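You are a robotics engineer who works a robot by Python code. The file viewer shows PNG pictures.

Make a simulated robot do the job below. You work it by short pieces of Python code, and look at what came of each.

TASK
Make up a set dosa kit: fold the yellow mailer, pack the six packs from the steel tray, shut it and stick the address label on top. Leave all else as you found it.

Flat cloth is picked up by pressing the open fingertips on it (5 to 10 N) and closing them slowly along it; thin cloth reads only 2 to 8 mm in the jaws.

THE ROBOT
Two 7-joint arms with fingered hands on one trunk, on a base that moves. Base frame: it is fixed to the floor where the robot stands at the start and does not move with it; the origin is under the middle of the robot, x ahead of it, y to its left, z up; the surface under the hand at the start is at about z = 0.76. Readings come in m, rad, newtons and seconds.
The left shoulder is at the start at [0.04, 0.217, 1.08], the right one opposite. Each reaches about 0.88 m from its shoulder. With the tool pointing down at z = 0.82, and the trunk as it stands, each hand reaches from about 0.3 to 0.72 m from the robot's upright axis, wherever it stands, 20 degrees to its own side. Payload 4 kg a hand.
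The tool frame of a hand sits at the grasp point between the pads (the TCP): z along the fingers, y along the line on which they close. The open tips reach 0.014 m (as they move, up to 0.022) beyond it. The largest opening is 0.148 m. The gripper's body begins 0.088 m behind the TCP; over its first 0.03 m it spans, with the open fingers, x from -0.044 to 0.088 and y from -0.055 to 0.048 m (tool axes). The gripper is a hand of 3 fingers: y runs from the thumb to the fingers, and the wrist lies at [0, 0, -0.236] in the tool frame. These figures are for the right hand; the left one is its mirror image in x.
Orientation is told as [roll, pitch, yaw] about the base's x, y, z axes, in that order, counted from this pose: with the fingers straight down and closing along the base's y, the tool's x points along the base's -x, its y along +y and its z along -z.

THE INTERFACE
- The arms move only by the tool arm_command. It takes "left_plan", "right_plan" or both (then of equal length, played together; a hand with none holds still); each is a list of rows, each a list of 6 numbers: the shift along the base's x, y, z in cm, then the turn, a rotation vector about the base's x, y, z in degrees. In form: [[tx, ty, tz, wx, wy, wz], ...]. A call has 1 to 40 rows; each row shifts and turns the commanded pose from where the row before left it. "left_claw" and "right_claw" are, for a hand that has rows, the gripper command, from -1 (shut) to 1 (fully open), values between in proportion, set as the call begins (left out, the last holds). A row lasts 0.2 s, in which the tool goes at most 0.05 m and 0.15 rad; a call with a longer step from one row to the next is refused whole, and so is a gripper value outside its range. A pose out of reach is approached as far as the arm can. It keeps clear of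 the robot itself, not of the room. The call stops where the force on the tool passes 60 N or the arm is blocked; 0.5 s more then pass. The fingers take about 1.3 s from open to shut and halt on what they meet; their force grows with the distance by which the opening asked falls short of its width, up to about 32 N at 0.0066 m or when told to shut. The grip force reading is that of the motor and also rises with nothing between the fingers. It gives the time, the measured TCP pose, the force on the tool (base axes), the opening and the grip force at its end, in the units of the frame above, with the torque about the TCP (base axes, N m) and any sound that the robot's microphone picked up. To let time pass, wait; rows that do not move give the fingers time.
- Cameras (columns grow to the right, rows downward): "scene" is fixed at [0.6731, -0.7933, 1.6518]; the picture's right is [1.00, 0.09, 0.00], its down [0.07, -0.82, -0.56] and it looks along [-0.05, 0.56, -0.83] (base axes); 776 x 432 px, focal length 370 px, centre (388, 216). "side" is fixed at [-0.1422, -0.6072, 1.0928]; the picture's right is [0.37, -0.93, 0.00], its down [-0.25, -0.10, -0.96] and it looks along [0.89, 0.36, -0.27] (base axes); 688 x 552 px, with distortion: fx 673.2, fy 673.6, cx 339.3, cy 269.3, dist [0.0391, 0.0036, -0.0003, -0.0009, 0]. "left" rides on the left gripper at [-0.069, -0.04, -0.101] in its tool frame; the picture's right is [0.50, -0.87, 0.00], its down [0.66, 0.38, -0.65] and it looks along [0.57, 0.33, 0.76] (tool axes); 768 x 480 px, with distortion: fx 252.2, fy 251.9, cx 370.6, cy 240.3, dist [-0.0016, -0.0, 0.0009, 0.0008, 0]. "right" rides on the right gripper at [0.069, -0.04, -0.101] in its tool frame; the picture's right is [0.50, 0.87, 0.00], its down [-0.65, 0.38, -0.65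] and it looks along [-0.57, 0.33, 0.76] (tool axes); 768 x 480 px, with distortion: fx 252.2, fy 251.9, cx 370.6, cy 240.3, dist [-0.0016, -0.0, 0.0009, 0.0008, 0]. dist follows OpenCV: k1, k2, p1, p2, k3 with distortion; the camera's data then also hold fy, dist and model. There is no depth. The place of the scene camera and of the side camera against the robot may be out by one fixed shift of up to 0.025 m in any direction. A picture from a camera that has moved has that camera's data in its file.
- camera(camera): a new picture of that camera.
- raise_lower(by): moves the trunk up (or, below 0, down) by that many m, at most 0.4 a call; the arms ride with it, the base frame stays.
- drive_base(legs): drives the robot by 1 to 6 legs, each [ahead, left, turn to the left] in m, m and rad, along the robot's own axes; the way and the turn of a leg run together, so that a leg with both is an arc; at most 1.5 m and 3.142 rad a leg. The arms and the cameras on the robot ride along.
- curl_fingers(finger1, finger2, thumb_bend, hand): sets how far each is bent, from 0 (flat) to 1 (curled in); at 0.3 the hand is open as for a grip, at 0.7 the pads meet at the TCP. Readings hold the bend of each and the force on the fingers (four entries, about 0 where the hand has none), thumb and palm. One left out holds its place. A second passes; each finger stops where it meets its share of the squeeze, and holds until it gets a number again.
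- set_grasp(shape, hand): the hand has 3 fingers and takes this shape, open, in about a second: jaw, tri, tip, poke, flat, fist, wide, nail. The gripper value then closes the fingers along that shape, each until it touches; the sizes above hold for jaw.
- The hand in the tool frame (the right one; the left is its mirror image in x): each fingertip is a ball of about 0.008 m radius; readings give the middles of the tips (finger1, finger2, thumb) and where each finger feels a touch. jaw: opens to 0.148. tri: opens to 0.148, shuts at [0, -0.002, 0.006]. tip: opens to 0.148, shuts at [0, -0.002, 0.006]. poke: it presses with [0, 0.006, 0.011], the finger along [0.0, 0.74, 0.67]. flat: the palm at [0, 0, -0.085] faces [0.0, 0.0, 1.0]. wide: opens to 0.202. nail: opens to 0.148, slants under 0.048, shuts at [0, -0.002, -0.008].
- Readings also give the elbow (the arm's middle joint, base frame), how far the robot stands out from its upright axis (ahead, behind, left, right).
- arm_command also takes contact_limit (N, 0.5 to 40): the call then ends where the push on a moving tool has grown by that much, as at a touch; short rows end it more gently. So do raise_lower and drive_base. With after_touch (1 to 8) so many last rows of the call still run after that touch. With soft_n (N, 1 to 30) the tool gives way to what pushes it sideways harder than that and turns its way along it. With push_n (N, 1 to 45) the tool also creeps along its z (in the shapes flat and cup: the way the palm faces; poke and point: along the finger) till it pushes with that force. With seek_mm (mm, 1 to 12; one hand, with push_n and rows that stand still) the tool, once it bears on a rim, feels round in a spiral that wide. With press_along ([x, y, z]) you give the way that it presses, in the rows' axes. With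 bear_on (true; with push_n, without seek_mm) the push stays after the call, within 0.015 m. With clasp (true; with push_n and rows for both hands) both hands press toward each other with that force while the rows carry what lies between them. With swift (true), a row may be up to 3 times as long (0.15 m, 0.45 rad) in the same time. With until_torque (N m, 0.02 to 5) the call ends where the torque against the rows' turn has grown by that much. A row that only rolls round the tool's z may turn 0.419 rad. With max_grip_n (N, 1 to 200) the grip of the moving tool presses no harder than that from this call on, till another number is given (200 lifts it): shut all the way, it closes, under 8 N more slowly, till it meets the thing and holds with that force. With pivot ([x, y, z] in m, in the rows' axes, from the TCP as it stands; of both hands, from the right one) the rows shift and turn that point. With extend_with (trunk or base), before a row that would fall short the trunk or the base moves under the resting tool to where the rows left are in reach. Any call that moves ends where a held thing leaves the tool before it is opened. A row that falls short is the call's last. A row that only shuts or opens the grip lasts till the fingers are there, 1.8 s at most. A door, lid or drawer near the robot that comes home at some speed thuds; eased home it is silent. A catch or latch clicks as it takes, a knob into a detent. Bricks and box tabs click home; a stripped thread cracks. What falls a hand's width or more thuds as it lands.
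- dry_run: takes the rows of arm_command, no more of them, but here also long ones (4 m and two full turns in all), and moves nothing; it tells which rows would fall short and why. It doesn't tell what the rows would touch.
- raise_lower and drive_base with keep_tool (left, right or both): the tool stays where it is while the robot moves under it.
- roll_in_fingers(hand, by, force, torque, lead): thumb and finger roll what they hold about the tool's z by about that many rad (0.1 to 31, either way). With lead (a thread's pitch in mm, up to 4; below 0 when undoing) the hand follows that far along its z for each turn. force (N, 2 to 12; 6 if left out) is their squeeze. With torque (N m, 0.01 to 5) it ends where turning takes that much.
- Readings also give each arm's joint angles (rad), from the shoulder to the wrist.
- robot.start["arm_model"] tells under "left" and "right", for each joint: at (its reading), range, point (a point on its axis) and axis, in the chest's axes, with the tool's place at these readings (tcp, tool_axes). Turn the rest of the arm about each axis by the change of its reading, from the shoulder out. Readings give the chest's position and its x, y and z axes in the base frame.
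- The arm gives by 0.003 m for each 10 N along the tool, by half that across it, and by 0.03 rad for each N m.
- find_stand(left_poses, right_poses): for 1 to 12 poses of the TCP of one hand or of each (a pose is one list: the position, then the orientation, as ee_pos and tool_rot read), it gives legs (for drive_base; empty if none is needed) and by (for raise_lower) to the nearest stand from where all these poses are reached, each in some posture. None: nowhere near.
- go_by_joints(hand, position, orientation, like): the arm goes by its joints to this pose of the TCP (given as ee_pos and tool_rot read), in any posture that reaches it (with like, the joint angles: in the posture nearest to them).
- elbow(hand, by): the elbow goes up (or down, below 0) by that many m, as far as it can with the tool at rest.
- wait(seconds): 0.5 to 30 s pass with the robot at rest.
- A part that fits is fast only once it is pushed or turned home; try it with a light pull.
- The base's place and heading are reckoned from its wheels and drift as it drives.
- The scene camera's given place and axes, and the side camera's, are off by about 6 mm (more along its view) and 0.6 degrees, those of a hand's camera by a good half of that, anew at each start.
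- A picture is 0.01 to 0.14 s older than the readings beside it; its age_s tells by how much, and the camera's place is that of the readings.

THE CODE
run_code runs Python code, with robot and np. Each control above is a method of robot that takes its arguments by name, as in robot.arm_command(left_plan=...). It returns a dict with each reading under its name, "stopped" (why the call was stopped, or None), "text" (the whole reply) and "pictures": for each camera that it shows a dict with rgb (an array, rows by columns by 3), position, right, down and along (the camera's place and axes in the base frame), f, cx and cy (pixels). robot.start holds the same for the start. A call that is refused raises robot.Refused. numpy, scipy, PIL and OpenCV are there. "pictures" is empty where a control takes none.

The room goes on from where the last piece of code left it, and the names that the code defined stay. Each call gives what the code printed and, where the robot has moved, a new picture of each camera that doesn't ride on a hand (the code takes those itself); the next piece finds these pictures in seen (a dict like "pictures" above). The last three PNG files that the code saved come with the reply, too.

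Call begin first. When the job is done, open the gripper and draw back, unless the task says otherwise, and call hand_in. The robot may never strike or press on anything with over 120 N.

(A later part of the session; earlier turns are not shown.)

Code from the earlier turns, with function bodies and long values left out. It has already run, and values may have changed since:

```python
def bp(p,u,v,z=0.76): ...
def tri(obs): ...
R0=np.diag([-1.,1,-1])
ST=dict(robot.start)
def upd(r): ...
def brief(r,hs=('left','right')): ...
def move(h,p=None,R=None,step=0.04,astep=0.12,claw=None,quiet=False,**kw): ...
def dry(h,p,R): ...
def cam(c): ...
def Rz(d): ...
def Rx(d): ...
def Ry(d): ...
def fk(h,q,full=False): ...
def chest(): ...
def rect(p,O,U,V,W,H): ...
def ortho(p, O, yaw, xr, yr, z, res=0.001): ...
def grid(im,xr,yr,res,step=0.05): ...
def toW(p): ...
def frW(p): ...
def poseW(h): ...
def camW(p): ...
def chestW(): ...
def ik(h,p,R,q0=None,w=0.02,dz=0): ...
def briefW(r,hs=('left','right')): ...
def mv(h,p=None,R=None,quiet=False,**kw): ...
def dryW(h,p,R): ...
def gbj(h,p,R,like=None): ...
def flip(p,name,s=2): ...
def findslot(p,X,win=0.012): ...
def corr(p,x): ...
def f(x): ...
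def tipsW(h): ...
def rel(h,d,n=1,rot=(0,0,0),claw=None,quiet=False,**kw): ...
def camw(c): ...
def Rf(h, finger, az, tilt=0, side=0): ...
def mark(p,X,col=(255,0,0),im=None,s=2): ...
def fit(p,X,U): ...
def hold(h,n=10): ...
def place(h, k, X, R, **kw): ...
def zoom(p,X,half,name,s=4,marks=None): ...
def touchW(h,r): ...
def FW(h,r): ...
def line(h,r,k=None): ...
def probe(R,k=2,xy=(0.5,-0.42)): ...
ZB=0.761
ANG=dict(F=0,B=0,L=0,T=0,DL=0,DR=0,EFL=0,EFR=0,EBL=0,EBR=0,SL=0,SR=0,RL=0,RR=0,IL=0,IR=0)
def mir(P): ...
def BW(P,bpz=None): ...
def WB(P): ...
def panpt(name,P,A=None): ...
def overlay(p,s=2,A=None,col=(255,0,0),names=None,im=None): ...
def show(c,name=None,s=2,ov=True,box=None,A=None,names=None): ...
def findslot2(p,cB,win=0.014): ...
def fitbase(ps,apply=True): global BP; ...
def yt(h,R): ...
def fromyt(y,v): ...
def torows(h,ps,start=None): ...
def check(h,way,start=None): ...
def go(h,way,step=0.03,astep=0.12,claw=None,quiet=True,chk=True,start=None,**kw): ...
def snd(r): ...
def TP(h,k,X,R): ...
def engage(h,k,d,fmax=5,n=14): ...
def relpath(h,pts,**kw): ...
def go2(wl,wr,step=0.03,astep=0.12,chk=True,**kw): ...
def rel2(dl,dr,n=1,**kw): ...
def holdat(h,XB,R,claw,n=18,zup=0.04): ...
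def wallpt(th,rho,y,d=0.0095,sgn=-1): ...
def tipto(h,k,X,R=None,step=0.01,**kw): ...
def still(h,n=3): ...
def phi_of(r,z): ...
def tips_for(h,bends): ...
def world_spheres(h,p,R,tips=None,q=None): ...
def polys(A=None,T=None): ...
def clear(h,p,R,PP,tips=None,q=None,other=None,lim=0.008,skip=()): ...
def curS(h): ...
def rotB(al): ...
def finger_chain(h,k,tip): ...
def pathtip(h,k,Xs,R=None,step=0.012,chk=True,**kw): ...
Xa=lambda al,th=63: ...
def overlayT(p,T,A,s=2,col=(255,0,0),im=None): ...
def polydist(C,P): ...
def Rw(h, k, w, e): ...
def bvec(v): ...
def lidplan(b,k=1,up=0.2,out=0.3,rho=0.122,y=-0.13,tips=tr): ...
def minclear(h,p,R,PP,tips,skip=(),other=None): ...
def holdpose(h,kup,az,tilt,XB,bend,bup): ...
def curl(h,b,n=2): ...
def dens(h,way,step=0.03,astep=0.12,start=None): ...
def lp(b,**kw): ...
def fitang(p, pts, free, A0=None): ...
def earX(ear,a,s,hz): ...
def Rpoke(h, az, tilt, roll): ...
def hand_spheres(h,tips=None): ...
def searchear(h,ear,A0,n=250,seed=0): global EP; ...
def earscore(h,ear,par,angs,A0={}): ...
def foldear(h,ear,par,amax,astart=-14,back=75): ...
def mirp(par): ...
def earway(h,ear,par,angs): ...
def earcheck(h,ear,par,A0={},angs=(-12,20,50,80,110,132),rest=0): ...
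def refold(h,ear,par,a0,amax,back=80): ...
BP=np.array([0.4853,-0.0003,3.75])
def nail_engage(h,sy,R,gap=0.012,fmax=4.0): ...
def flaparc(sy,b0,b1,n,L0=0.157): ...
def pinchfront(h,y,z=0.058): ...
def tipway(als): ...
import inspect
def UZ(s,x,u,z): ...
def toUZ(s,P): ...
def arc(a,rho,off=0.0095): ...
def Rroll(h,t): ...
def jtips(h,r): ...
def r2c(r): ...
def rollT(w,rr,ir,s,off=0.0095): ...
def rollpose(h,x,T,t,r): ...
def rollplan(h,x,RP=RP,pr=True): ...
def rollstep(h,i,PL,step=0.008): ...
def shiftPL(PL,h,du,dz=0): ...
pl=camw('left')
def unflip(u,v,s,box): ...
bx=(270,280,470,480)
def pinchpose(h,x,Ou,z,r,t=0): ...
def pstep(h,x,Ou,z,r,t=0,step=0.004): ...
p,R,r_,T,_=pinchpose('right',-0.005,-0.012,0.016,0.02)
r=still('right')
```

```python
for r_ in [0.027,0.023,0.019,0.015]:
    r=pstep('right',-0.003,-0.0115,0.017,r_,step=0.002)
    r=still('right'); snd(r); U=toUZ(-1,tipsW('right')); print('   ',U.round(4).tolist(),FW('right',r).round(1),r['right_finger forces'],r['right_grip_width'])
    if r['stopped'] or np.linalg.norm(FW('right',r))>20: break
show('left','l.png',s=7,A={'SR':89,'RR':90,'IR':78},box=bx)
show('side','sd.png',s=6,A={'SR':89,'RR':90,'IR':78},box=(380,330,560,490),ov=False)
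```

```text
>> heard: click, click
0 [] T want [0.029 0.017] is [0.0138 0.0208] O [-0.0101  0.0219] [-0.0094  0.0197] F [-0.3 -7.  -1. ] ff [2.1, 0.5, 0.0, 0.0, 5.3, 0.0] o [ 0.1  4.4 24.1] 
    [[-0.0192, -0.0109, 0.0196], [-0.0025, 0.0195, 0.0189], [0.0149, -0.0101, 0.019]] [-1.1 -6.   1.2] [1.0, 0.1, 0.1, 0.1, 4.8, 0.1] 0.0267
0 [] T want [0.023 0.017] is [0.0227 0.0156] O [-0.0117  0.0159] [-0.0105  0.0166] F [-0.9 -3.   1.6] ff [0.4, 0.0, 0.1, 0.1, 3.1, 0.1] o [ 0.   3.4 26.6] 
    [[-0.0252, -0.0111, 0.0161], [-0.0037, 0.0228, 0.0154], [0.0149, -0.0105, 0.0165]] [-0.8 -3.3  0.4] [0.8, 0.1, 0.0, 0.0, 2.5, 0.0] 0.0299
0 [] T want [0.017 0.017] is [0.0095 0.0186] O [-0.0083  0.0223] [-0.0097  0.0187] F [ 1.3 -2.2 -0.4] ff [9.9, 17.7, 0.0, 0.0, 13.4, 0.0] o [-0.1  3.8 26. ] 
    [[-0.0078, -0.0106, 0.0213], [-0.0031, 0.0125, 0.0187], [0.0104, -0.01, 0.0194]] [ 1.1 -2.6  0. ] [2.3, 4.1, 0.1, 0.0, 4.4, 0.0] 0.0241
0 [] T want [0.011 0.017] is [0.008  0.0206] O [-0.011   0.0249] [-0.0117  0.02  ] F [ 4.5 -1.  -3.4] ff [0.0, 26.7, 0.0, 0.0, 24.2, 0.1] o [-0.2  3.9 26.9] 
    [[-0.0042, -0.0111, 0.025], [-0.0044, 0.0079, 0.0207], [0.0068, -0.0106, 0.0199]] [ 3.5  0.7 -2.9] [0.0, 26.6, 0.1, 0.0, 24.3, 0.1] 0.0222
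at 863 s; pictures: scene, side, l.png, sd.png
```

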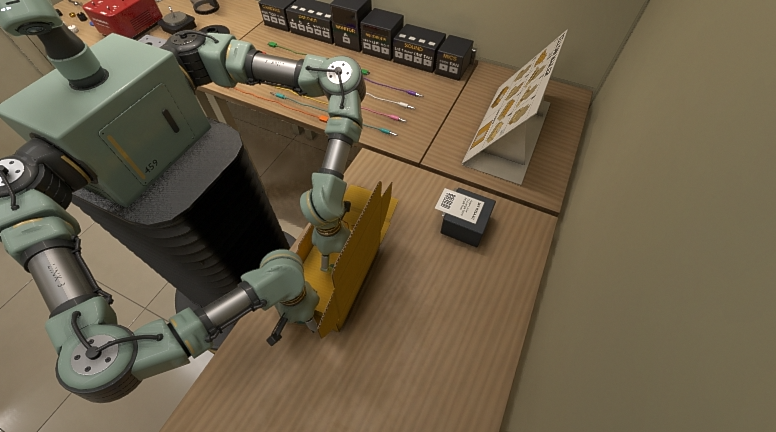

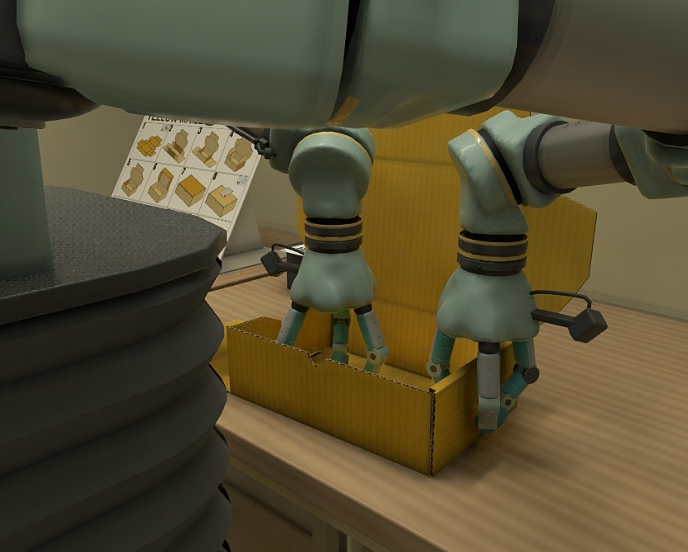

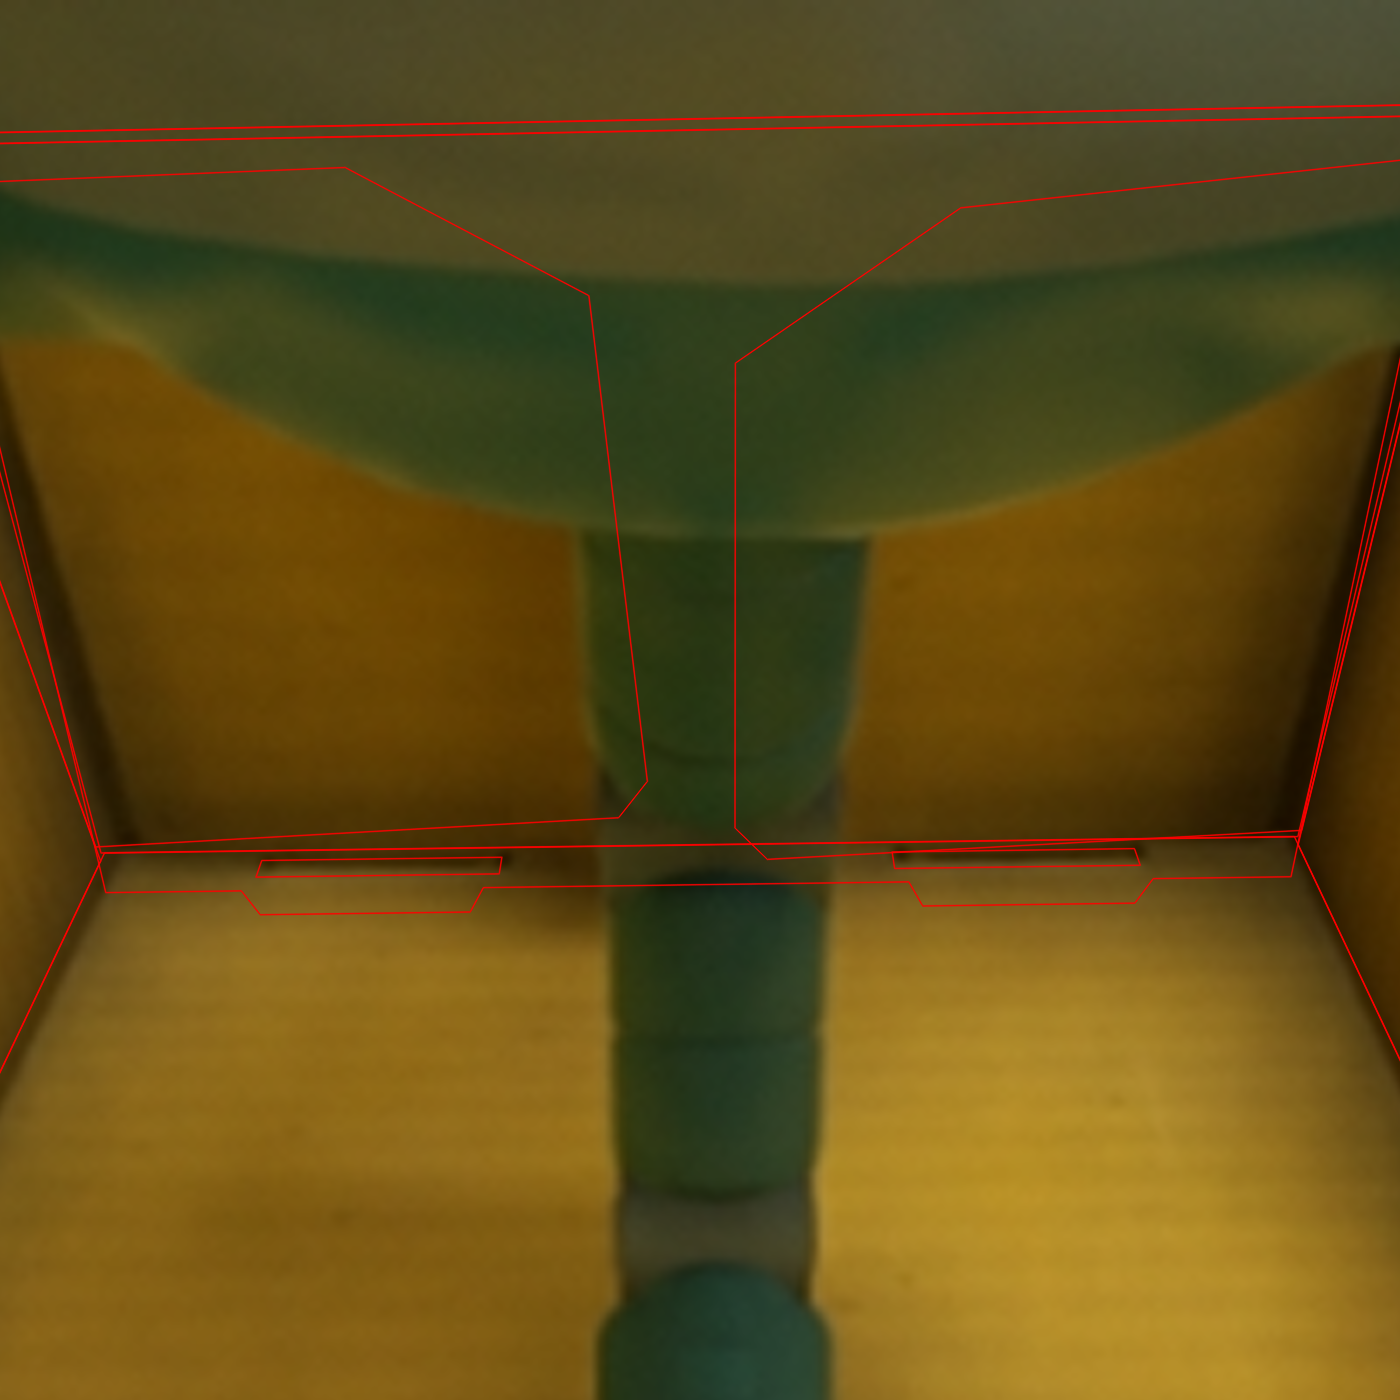

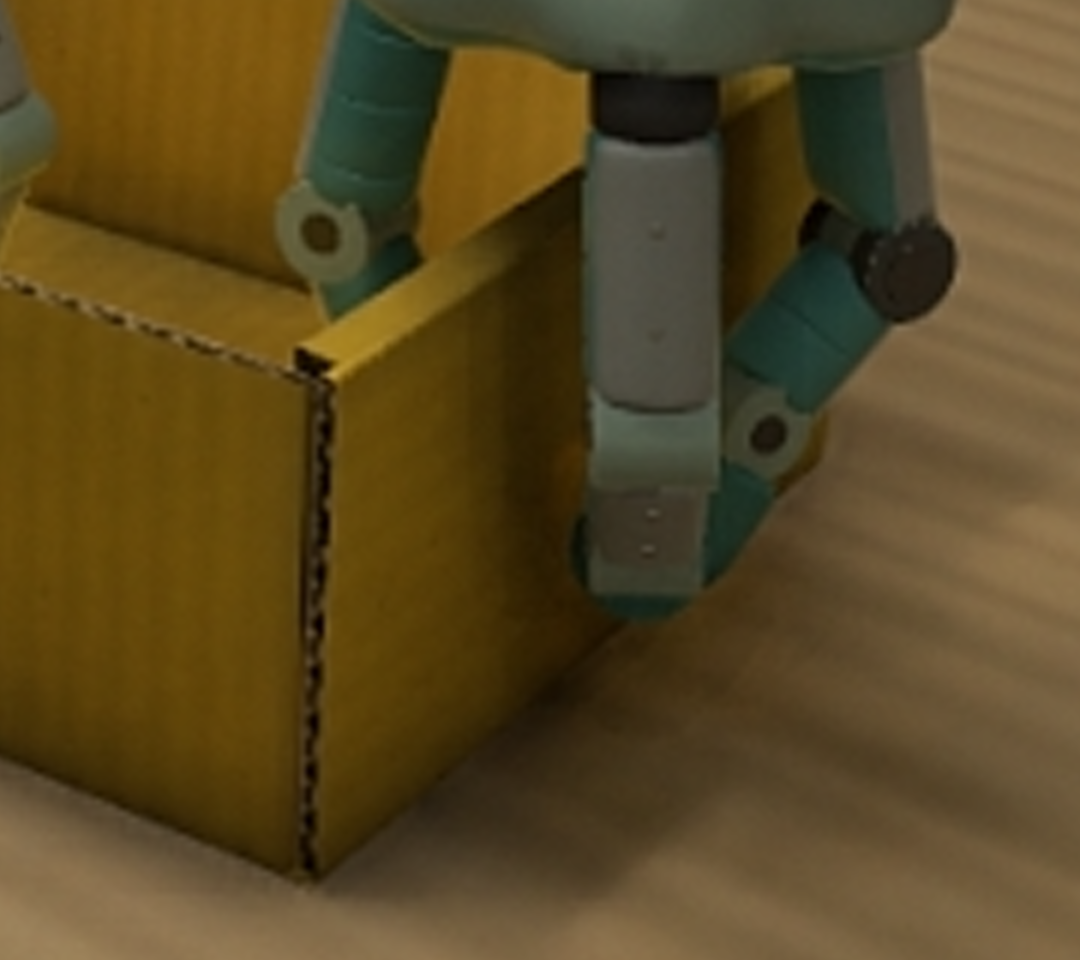

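```python
ANG.update(SR=90,RR=90,IR=90,EFR=90,EBR=90,B=88)
p,R=poseW('right')
r=rel('right',bvec([0,0.001,0]),n=3,claw=-0.4,quiet=True); line('right',r)
go('right',[(p+[0,0,0.11],R),(p+bvec([-0.02,-0.03,0.14]),R)],step=0.02)
p,R=poseW('left'); print(WB(p))
r=go('left',[(p+[0,0,0.03],R),(p+bvec([-0.01,0,0.15]),R)],step=0.02); line('left',r)
pr=camw('right'); pl=camw('left'); fitbase([pl],apply=False)
show(pl,'l.png'); show('side','sd.png'); show('scene','s.png',s=4,box=(200,150,550,432))
```

```text
tip [[0.4661, -0.1461, 0.7788], [0.4886, -0.0996, 0.7783], [0.5174, -0.1425, 0.7778]] F [-0.3 -0.1  0.1] ff [0.0, 0.1, 0.1, 0.0] touch None  []
[-0.0033  0.044   0.0144]
STOP stopped in row 4 (left hand): the held thing left the tool; the commanded pose is now the measured one
tip [[0.4432, 0.0616, 0.7866], [0.4803, 0.0089, 0.7859], [0.5091, 0.0674, 0.7861]] F [-0.3  0.2  0.2] ff [0.1, 0.0, 0.0, 0.1] touch None stop []
too few slots []
at 868 s; pictures: scene, side, l.png, sd.png, s.png
```

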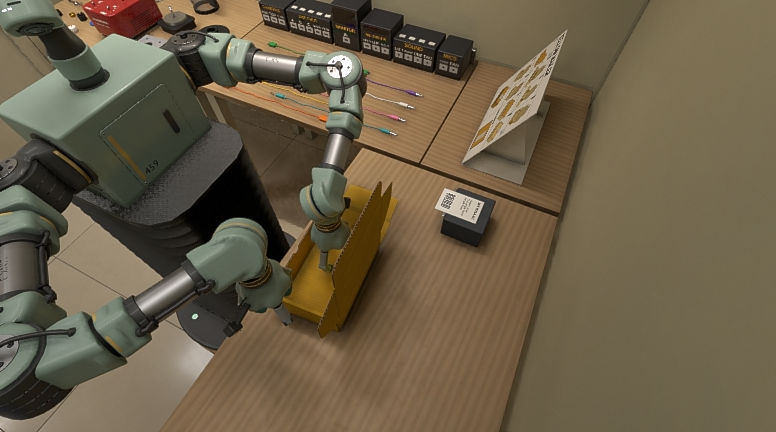

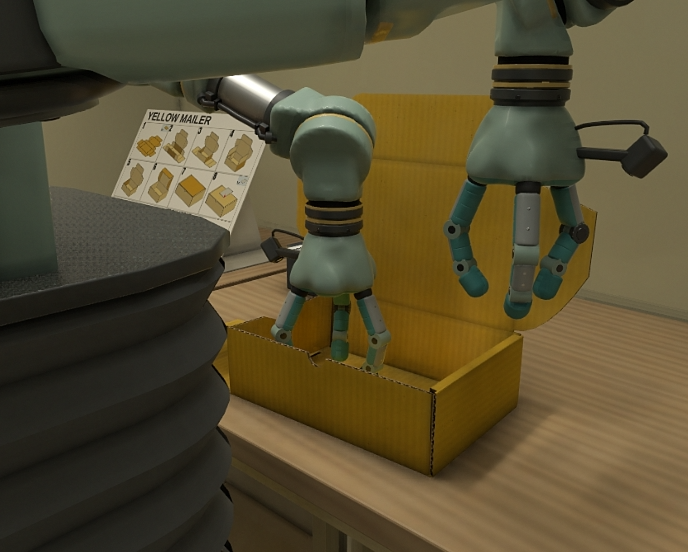

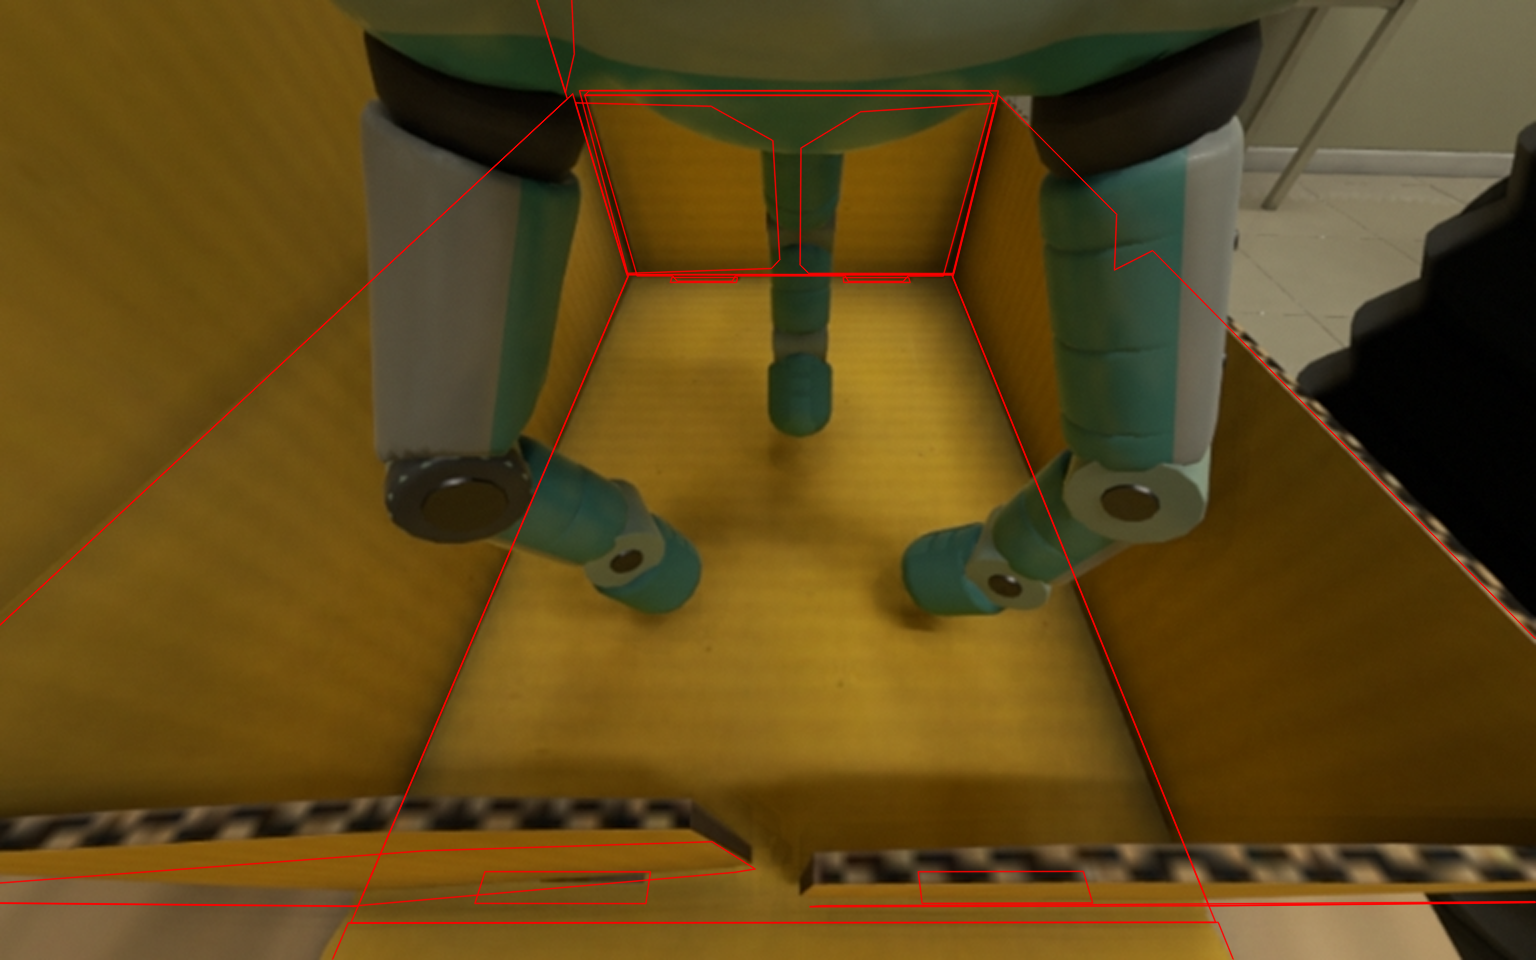

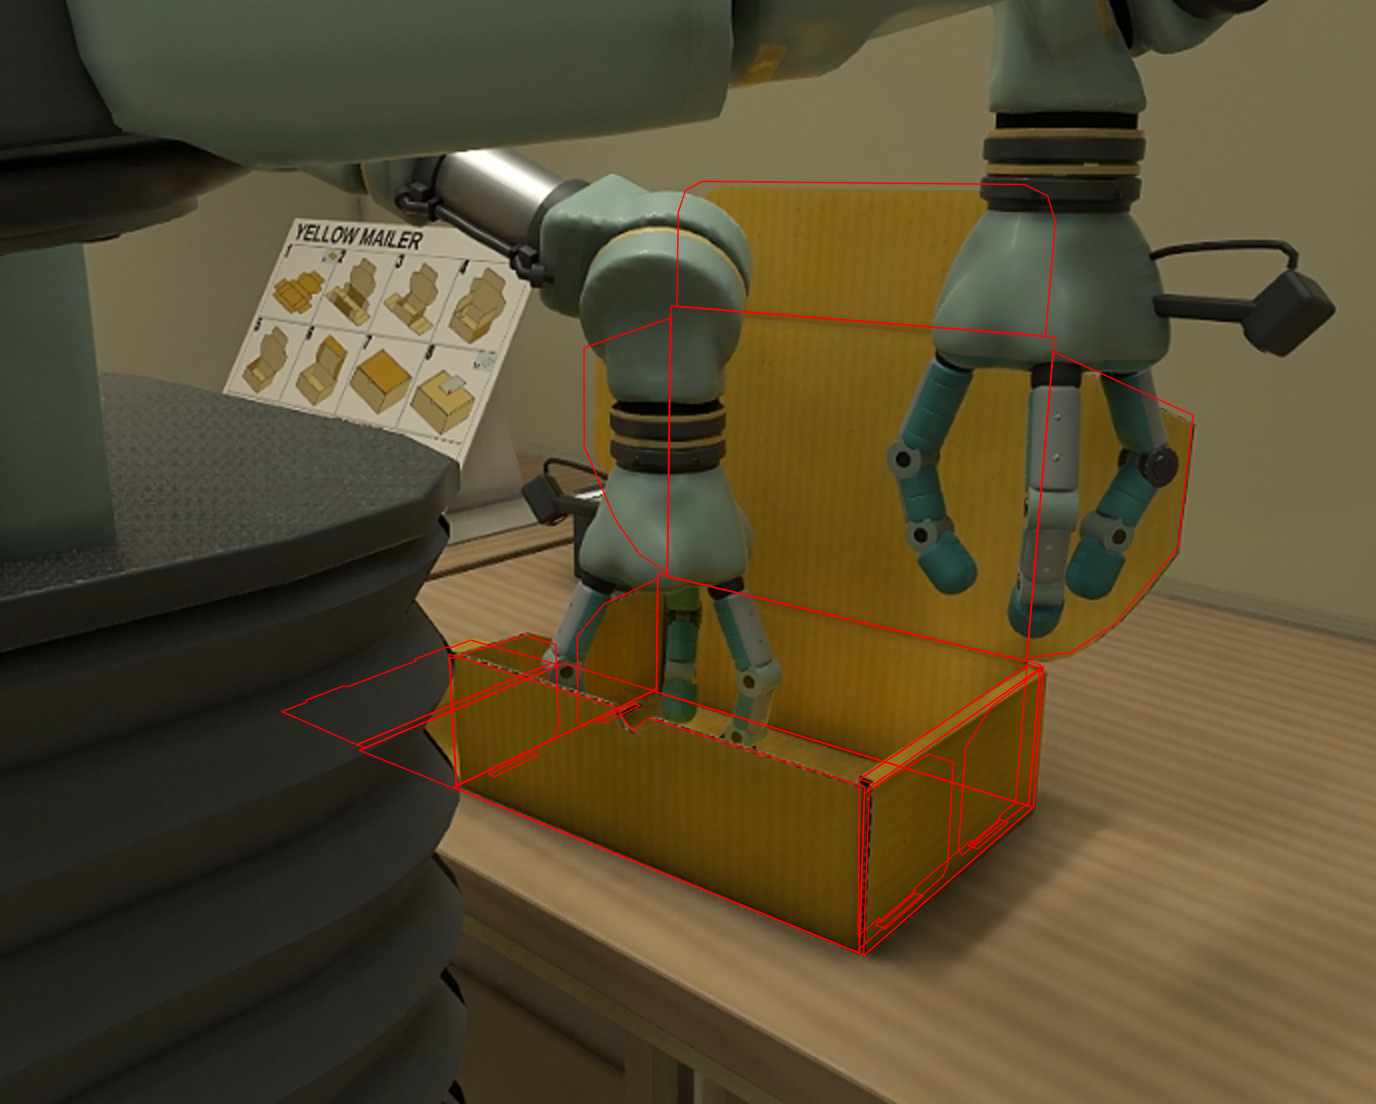

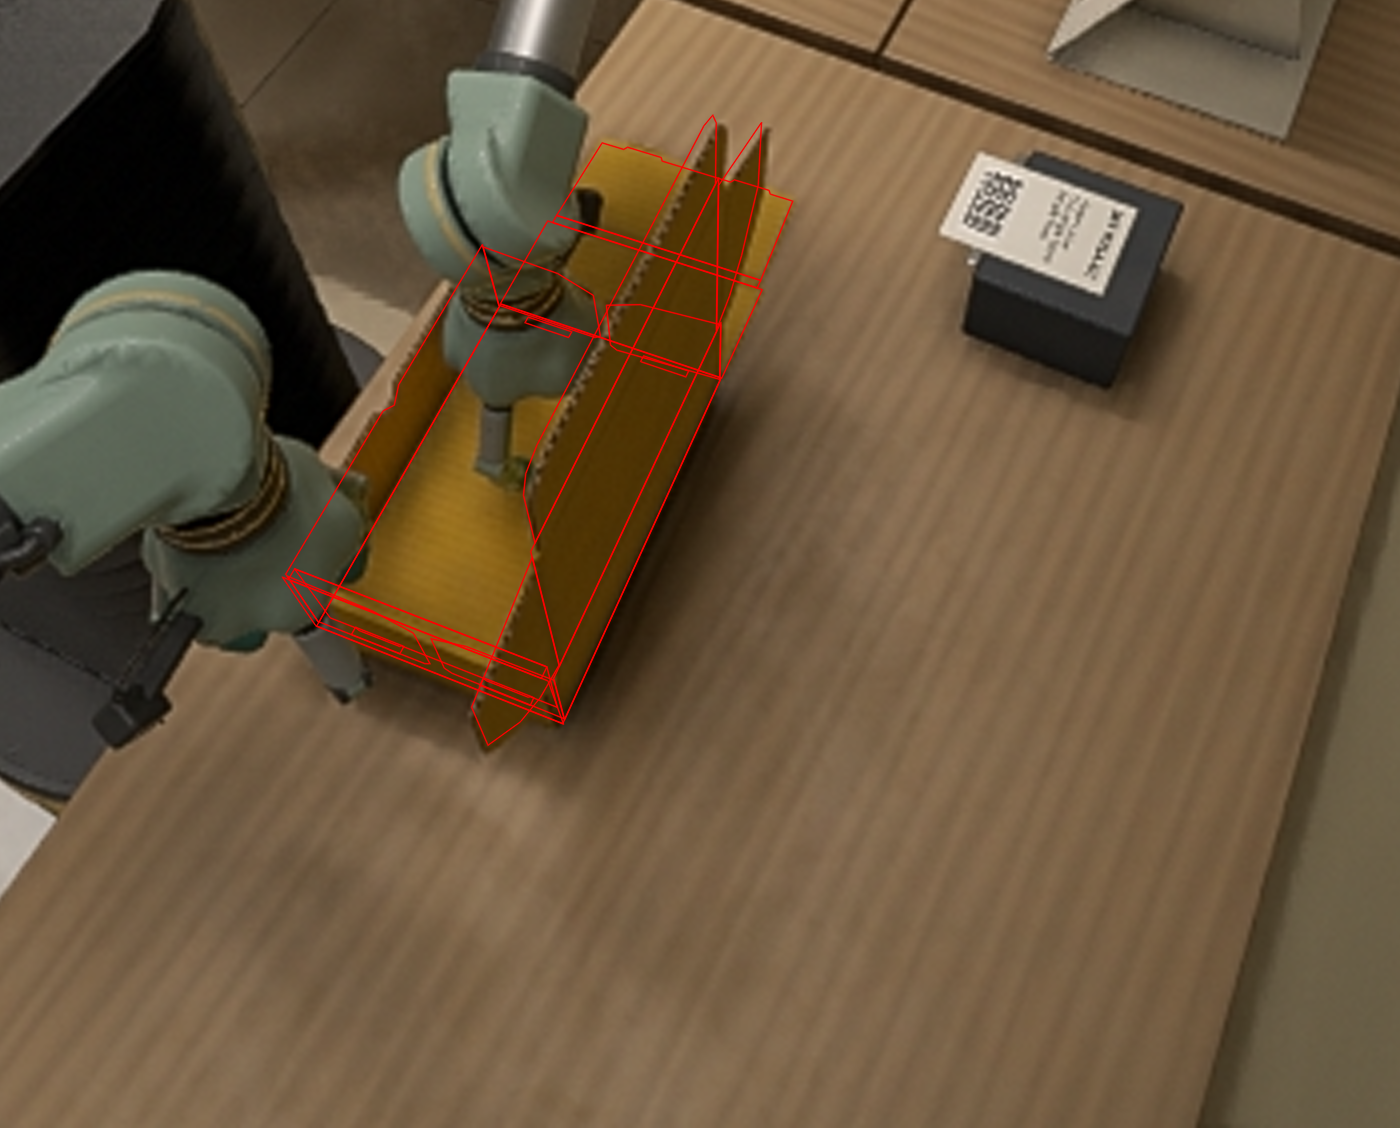

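```python
ANG['B']=87
p,R=poseW('left')
go('left',[(BW([-0.02,0.045,0.16]),R)],step=0.02)
RuL=Rf('left',2,90+BP[2],tilt=42); print(yt('left',RuL))
way=[(BW([-0.04,0.2,0.17]),R),(UZ(1,-0.04,-0.21,0.10),RuL)]
print(check('left',way))
go('left',way)
upd(robot.set_grasp(shape='poke',hand='left')); print(ST['left_fingertips'],ST['left_joint angles'])
Rp=Rz(90+BP[2])@R0
for z in (0.125,0.064):
    print(clear('right',BW([-0.0875,0.03,z]),Rp,polys(),tips=jtips('right',0.03),other=curS('left')))
print(check('right',[(BW([-0.0875,-0.05,0.15]),Rp),(BW([-0.0875,0.03,0.125]),Rp),(BW([-0.0875,0.03,0.064]),Rp)]))
show('left','l.png'); show('scene','s.png',s=4,box=(200,100,550,432))
```

```text
(np.float64(184.2210214402088), array([-0.731, -0.054, -0.   ]))
every row is in reach
[[-0.0147, 0.0087, -0.0301], [0.016, 0.0078, -0.031], [0.0003, 0.0017, 0.0046]] [1.518, 1.344, -1.817, 1.726, -1.206, 1.225, 1.377]


every row is in reach
at 877 s; pictures: scene, side, l.png, s.png
```

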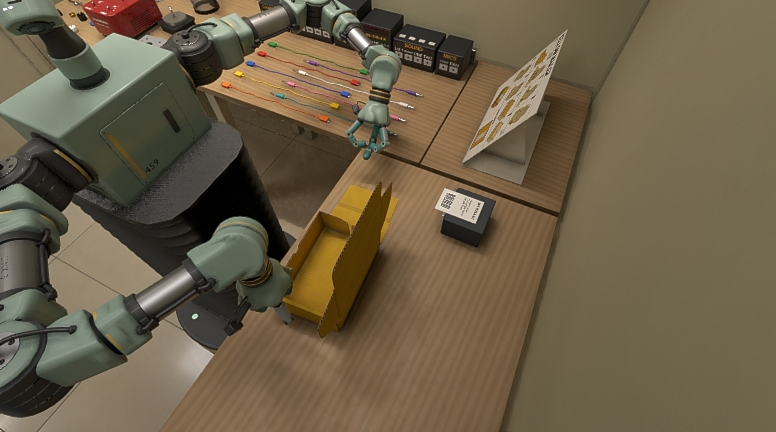

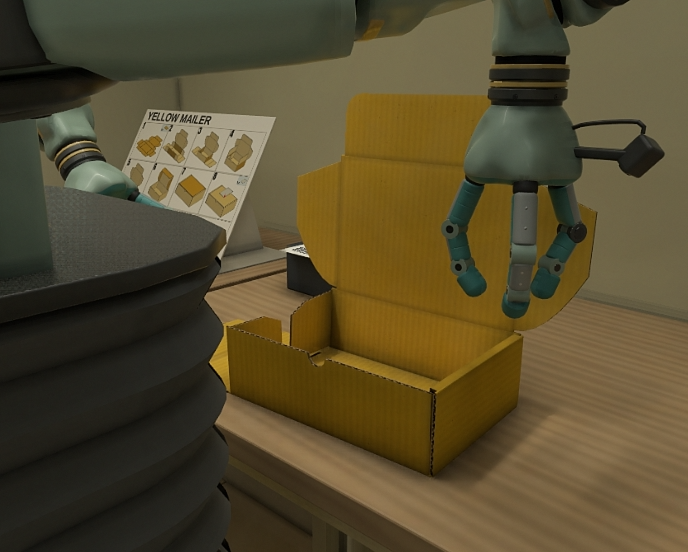

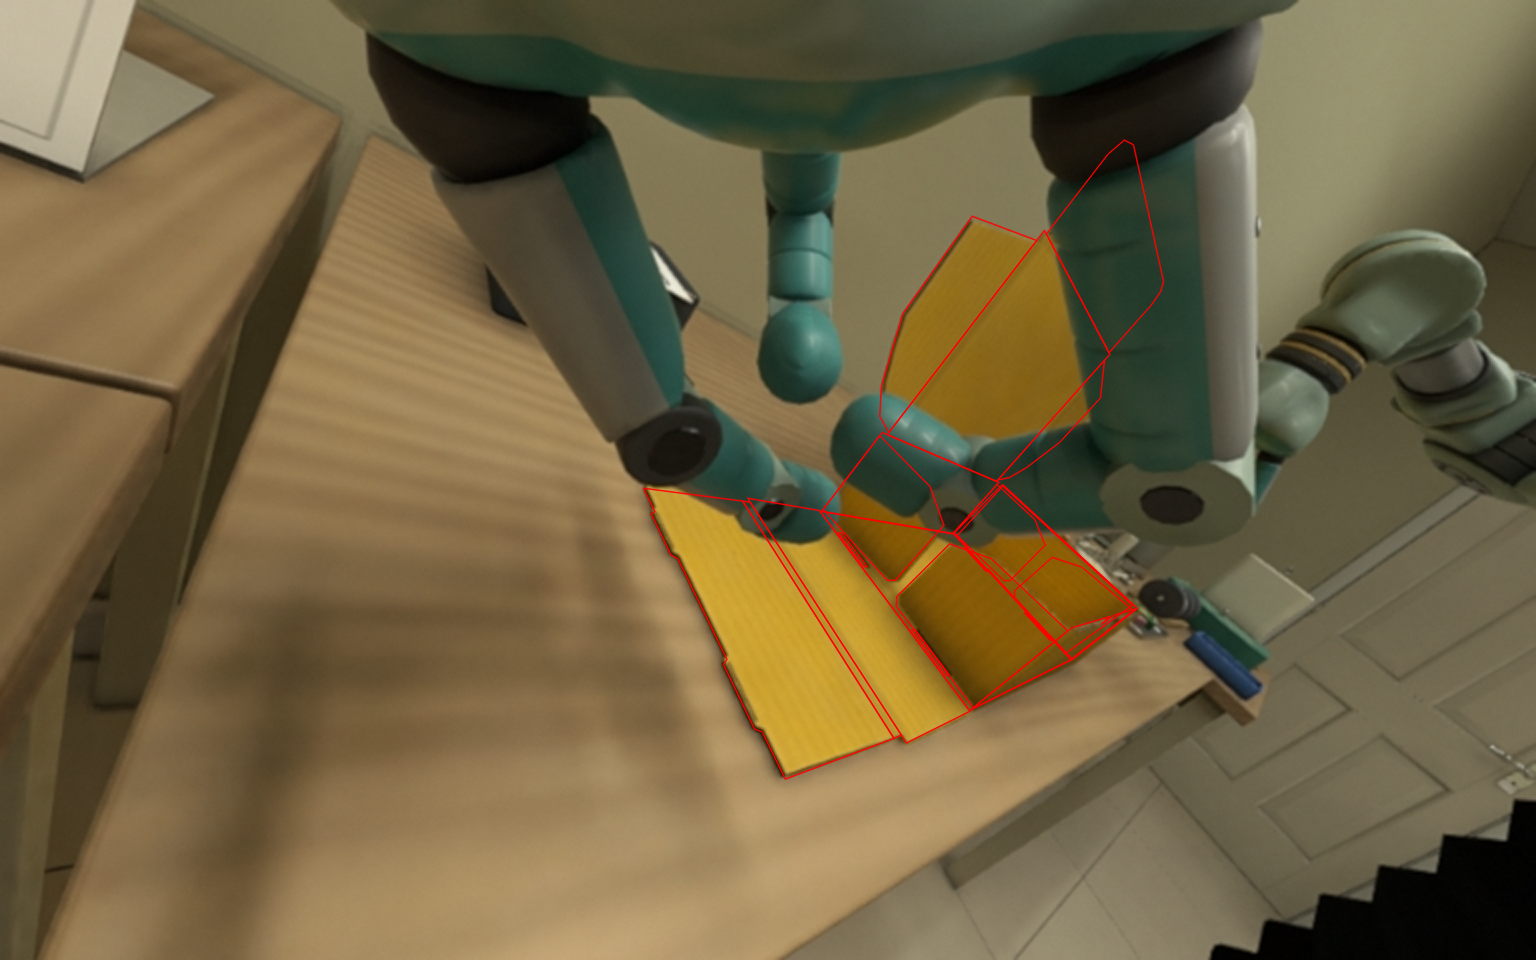

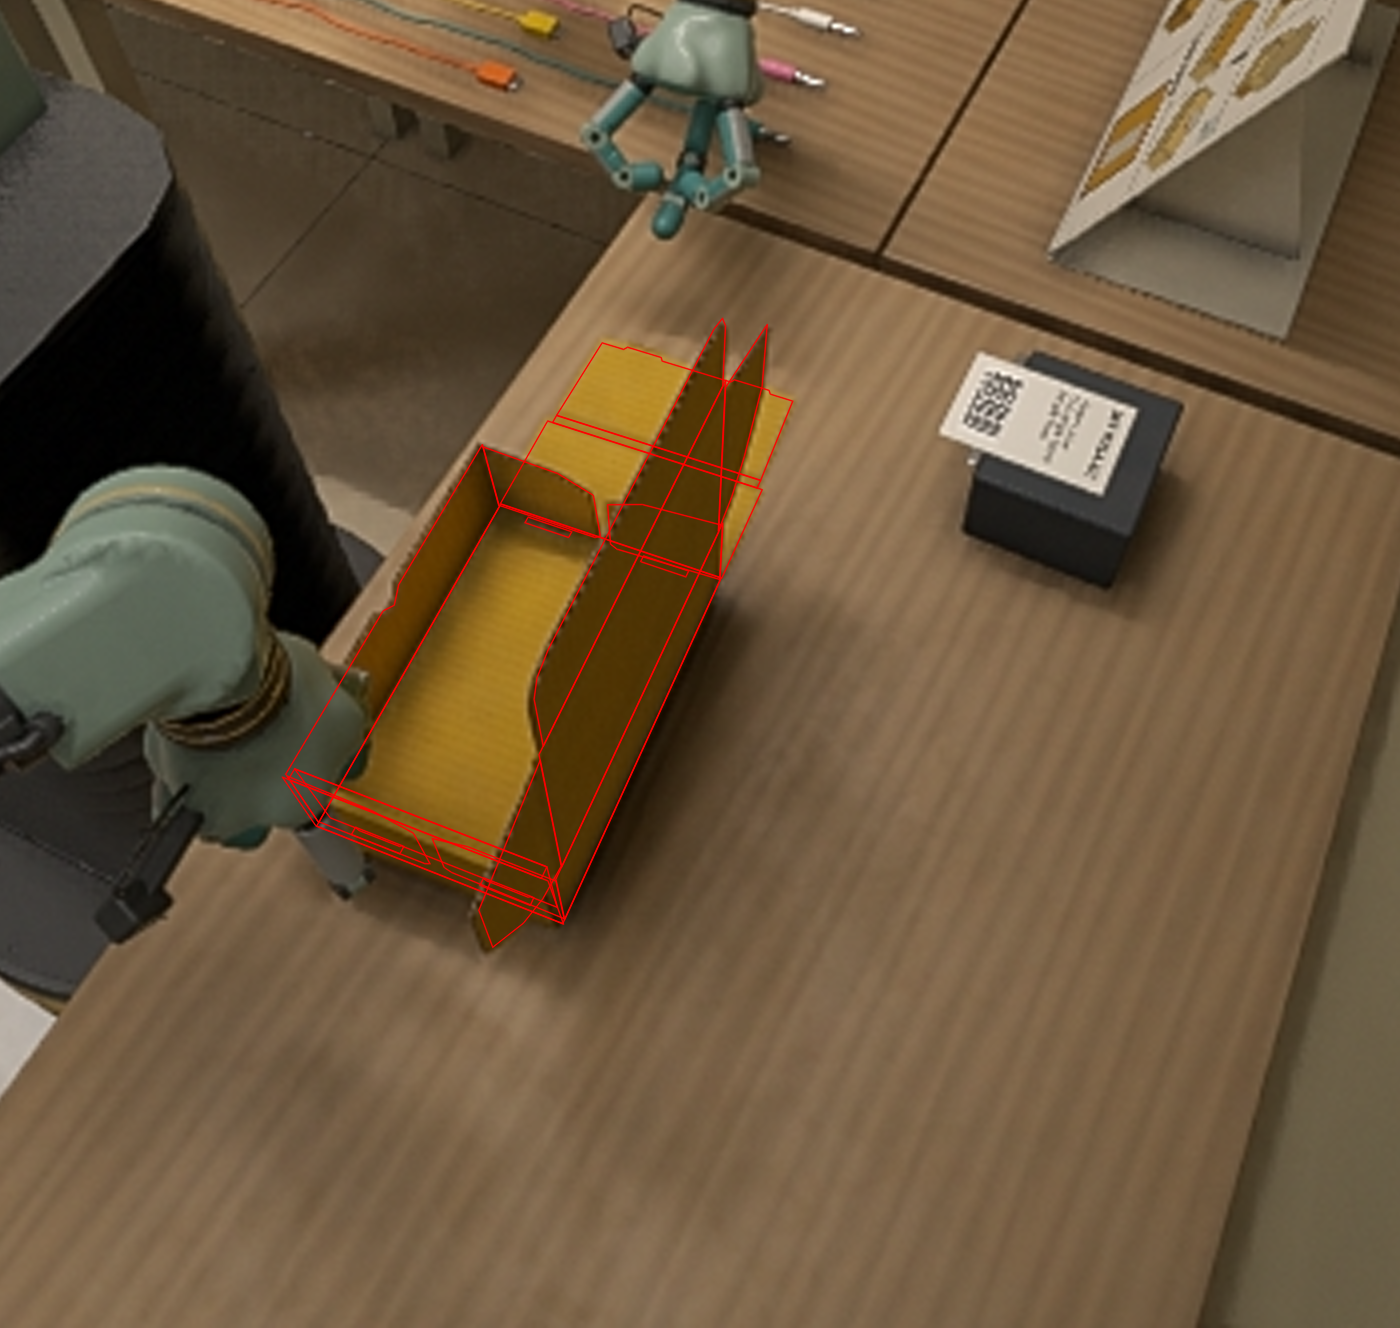

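```python
go('right',[(BW([-0.0875,-0.05,0.15]),Rp)])
pinchfront('right',0.03)
P0=WB(poseW('right')[0]); RL0=poseW('right')[1]; print(P0)
r=go('right',tipway([2,4,6,8,10,12,13]),step=0.01); line('right',r)
X=UZ(1,-0.04,-0.185,0.0105); pp,RR_=TP('left',2,X,RuL)
PP=polys(T=rotB(13))
for u in (-0.185,-0.16,-0.139):
    pp,_=TP('left',2,UZ(1,-0.04,u,0.0105),RuL); q,_,_=ik('left',pp,RuL); print(u,clear('left',pp,RuL,PP,q=q,other=curS('right')))
go('left',[TP('left',2,UZ(1,-0.04,-0.19,0.03),RuL)])
r=tipto('left',2,UZ(1,-0.04,-0.185,0.012),RuL,step=0.005); line('left',r,2)
show('left','l.png',ov=False); show('side','sd.png',ov=False)
```

```text
tip [[0.3911, 0.0176, 0.8197], [0.3894, 0.0297, 0.8202], [0.4043, 0.0245, 0.8199]] F [0.1 0.1 0.2] ff [11.0, 10.3, 12.4, 0.0] touch [[0.3932, 0.0207, 0.82], [0.3928, 0.0276, 0.8195], [0.399, 0.0243, 0.819]]  []
0.0036 12.0
[-0.0895  0.0286  0.0637]
tip [[0.4101, 0.0209, 0.8604], [0.4086, 0.0331, 0.8611], [0.4219, 0.0279, 0.8562]] F [ 0.1 -0.4 -1. ] ff [11.7, 10.2, 13.5, 0.0] touch [[0.4127, 0.0235, 0.8596], [0.4125, 0.0312, 0.8596], [0.4173, 0.0269, 0.8576]]  []
-0.185 f2dist/table 3, f2tip/table 3, f2mid/table 4
-0.16 f2dist/table 3, f2tip/table 3, f2mid/table 4, f0dist/IL 7
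-0.139 f0dist/IL 3, f2dist/table 3, f0tip/IL 3, f2tip/table 3, f2mid/table 4, f2mid/IL 5, f0mid/IL 8
tip [0.4216 0.3083 0.7722] F [-0.5  0.3 -0.9] ff [0.0, 0.1, 0.1, 0.0] touch None  []
at 890 s; pictures: scene, side, l.png, sd.png
```

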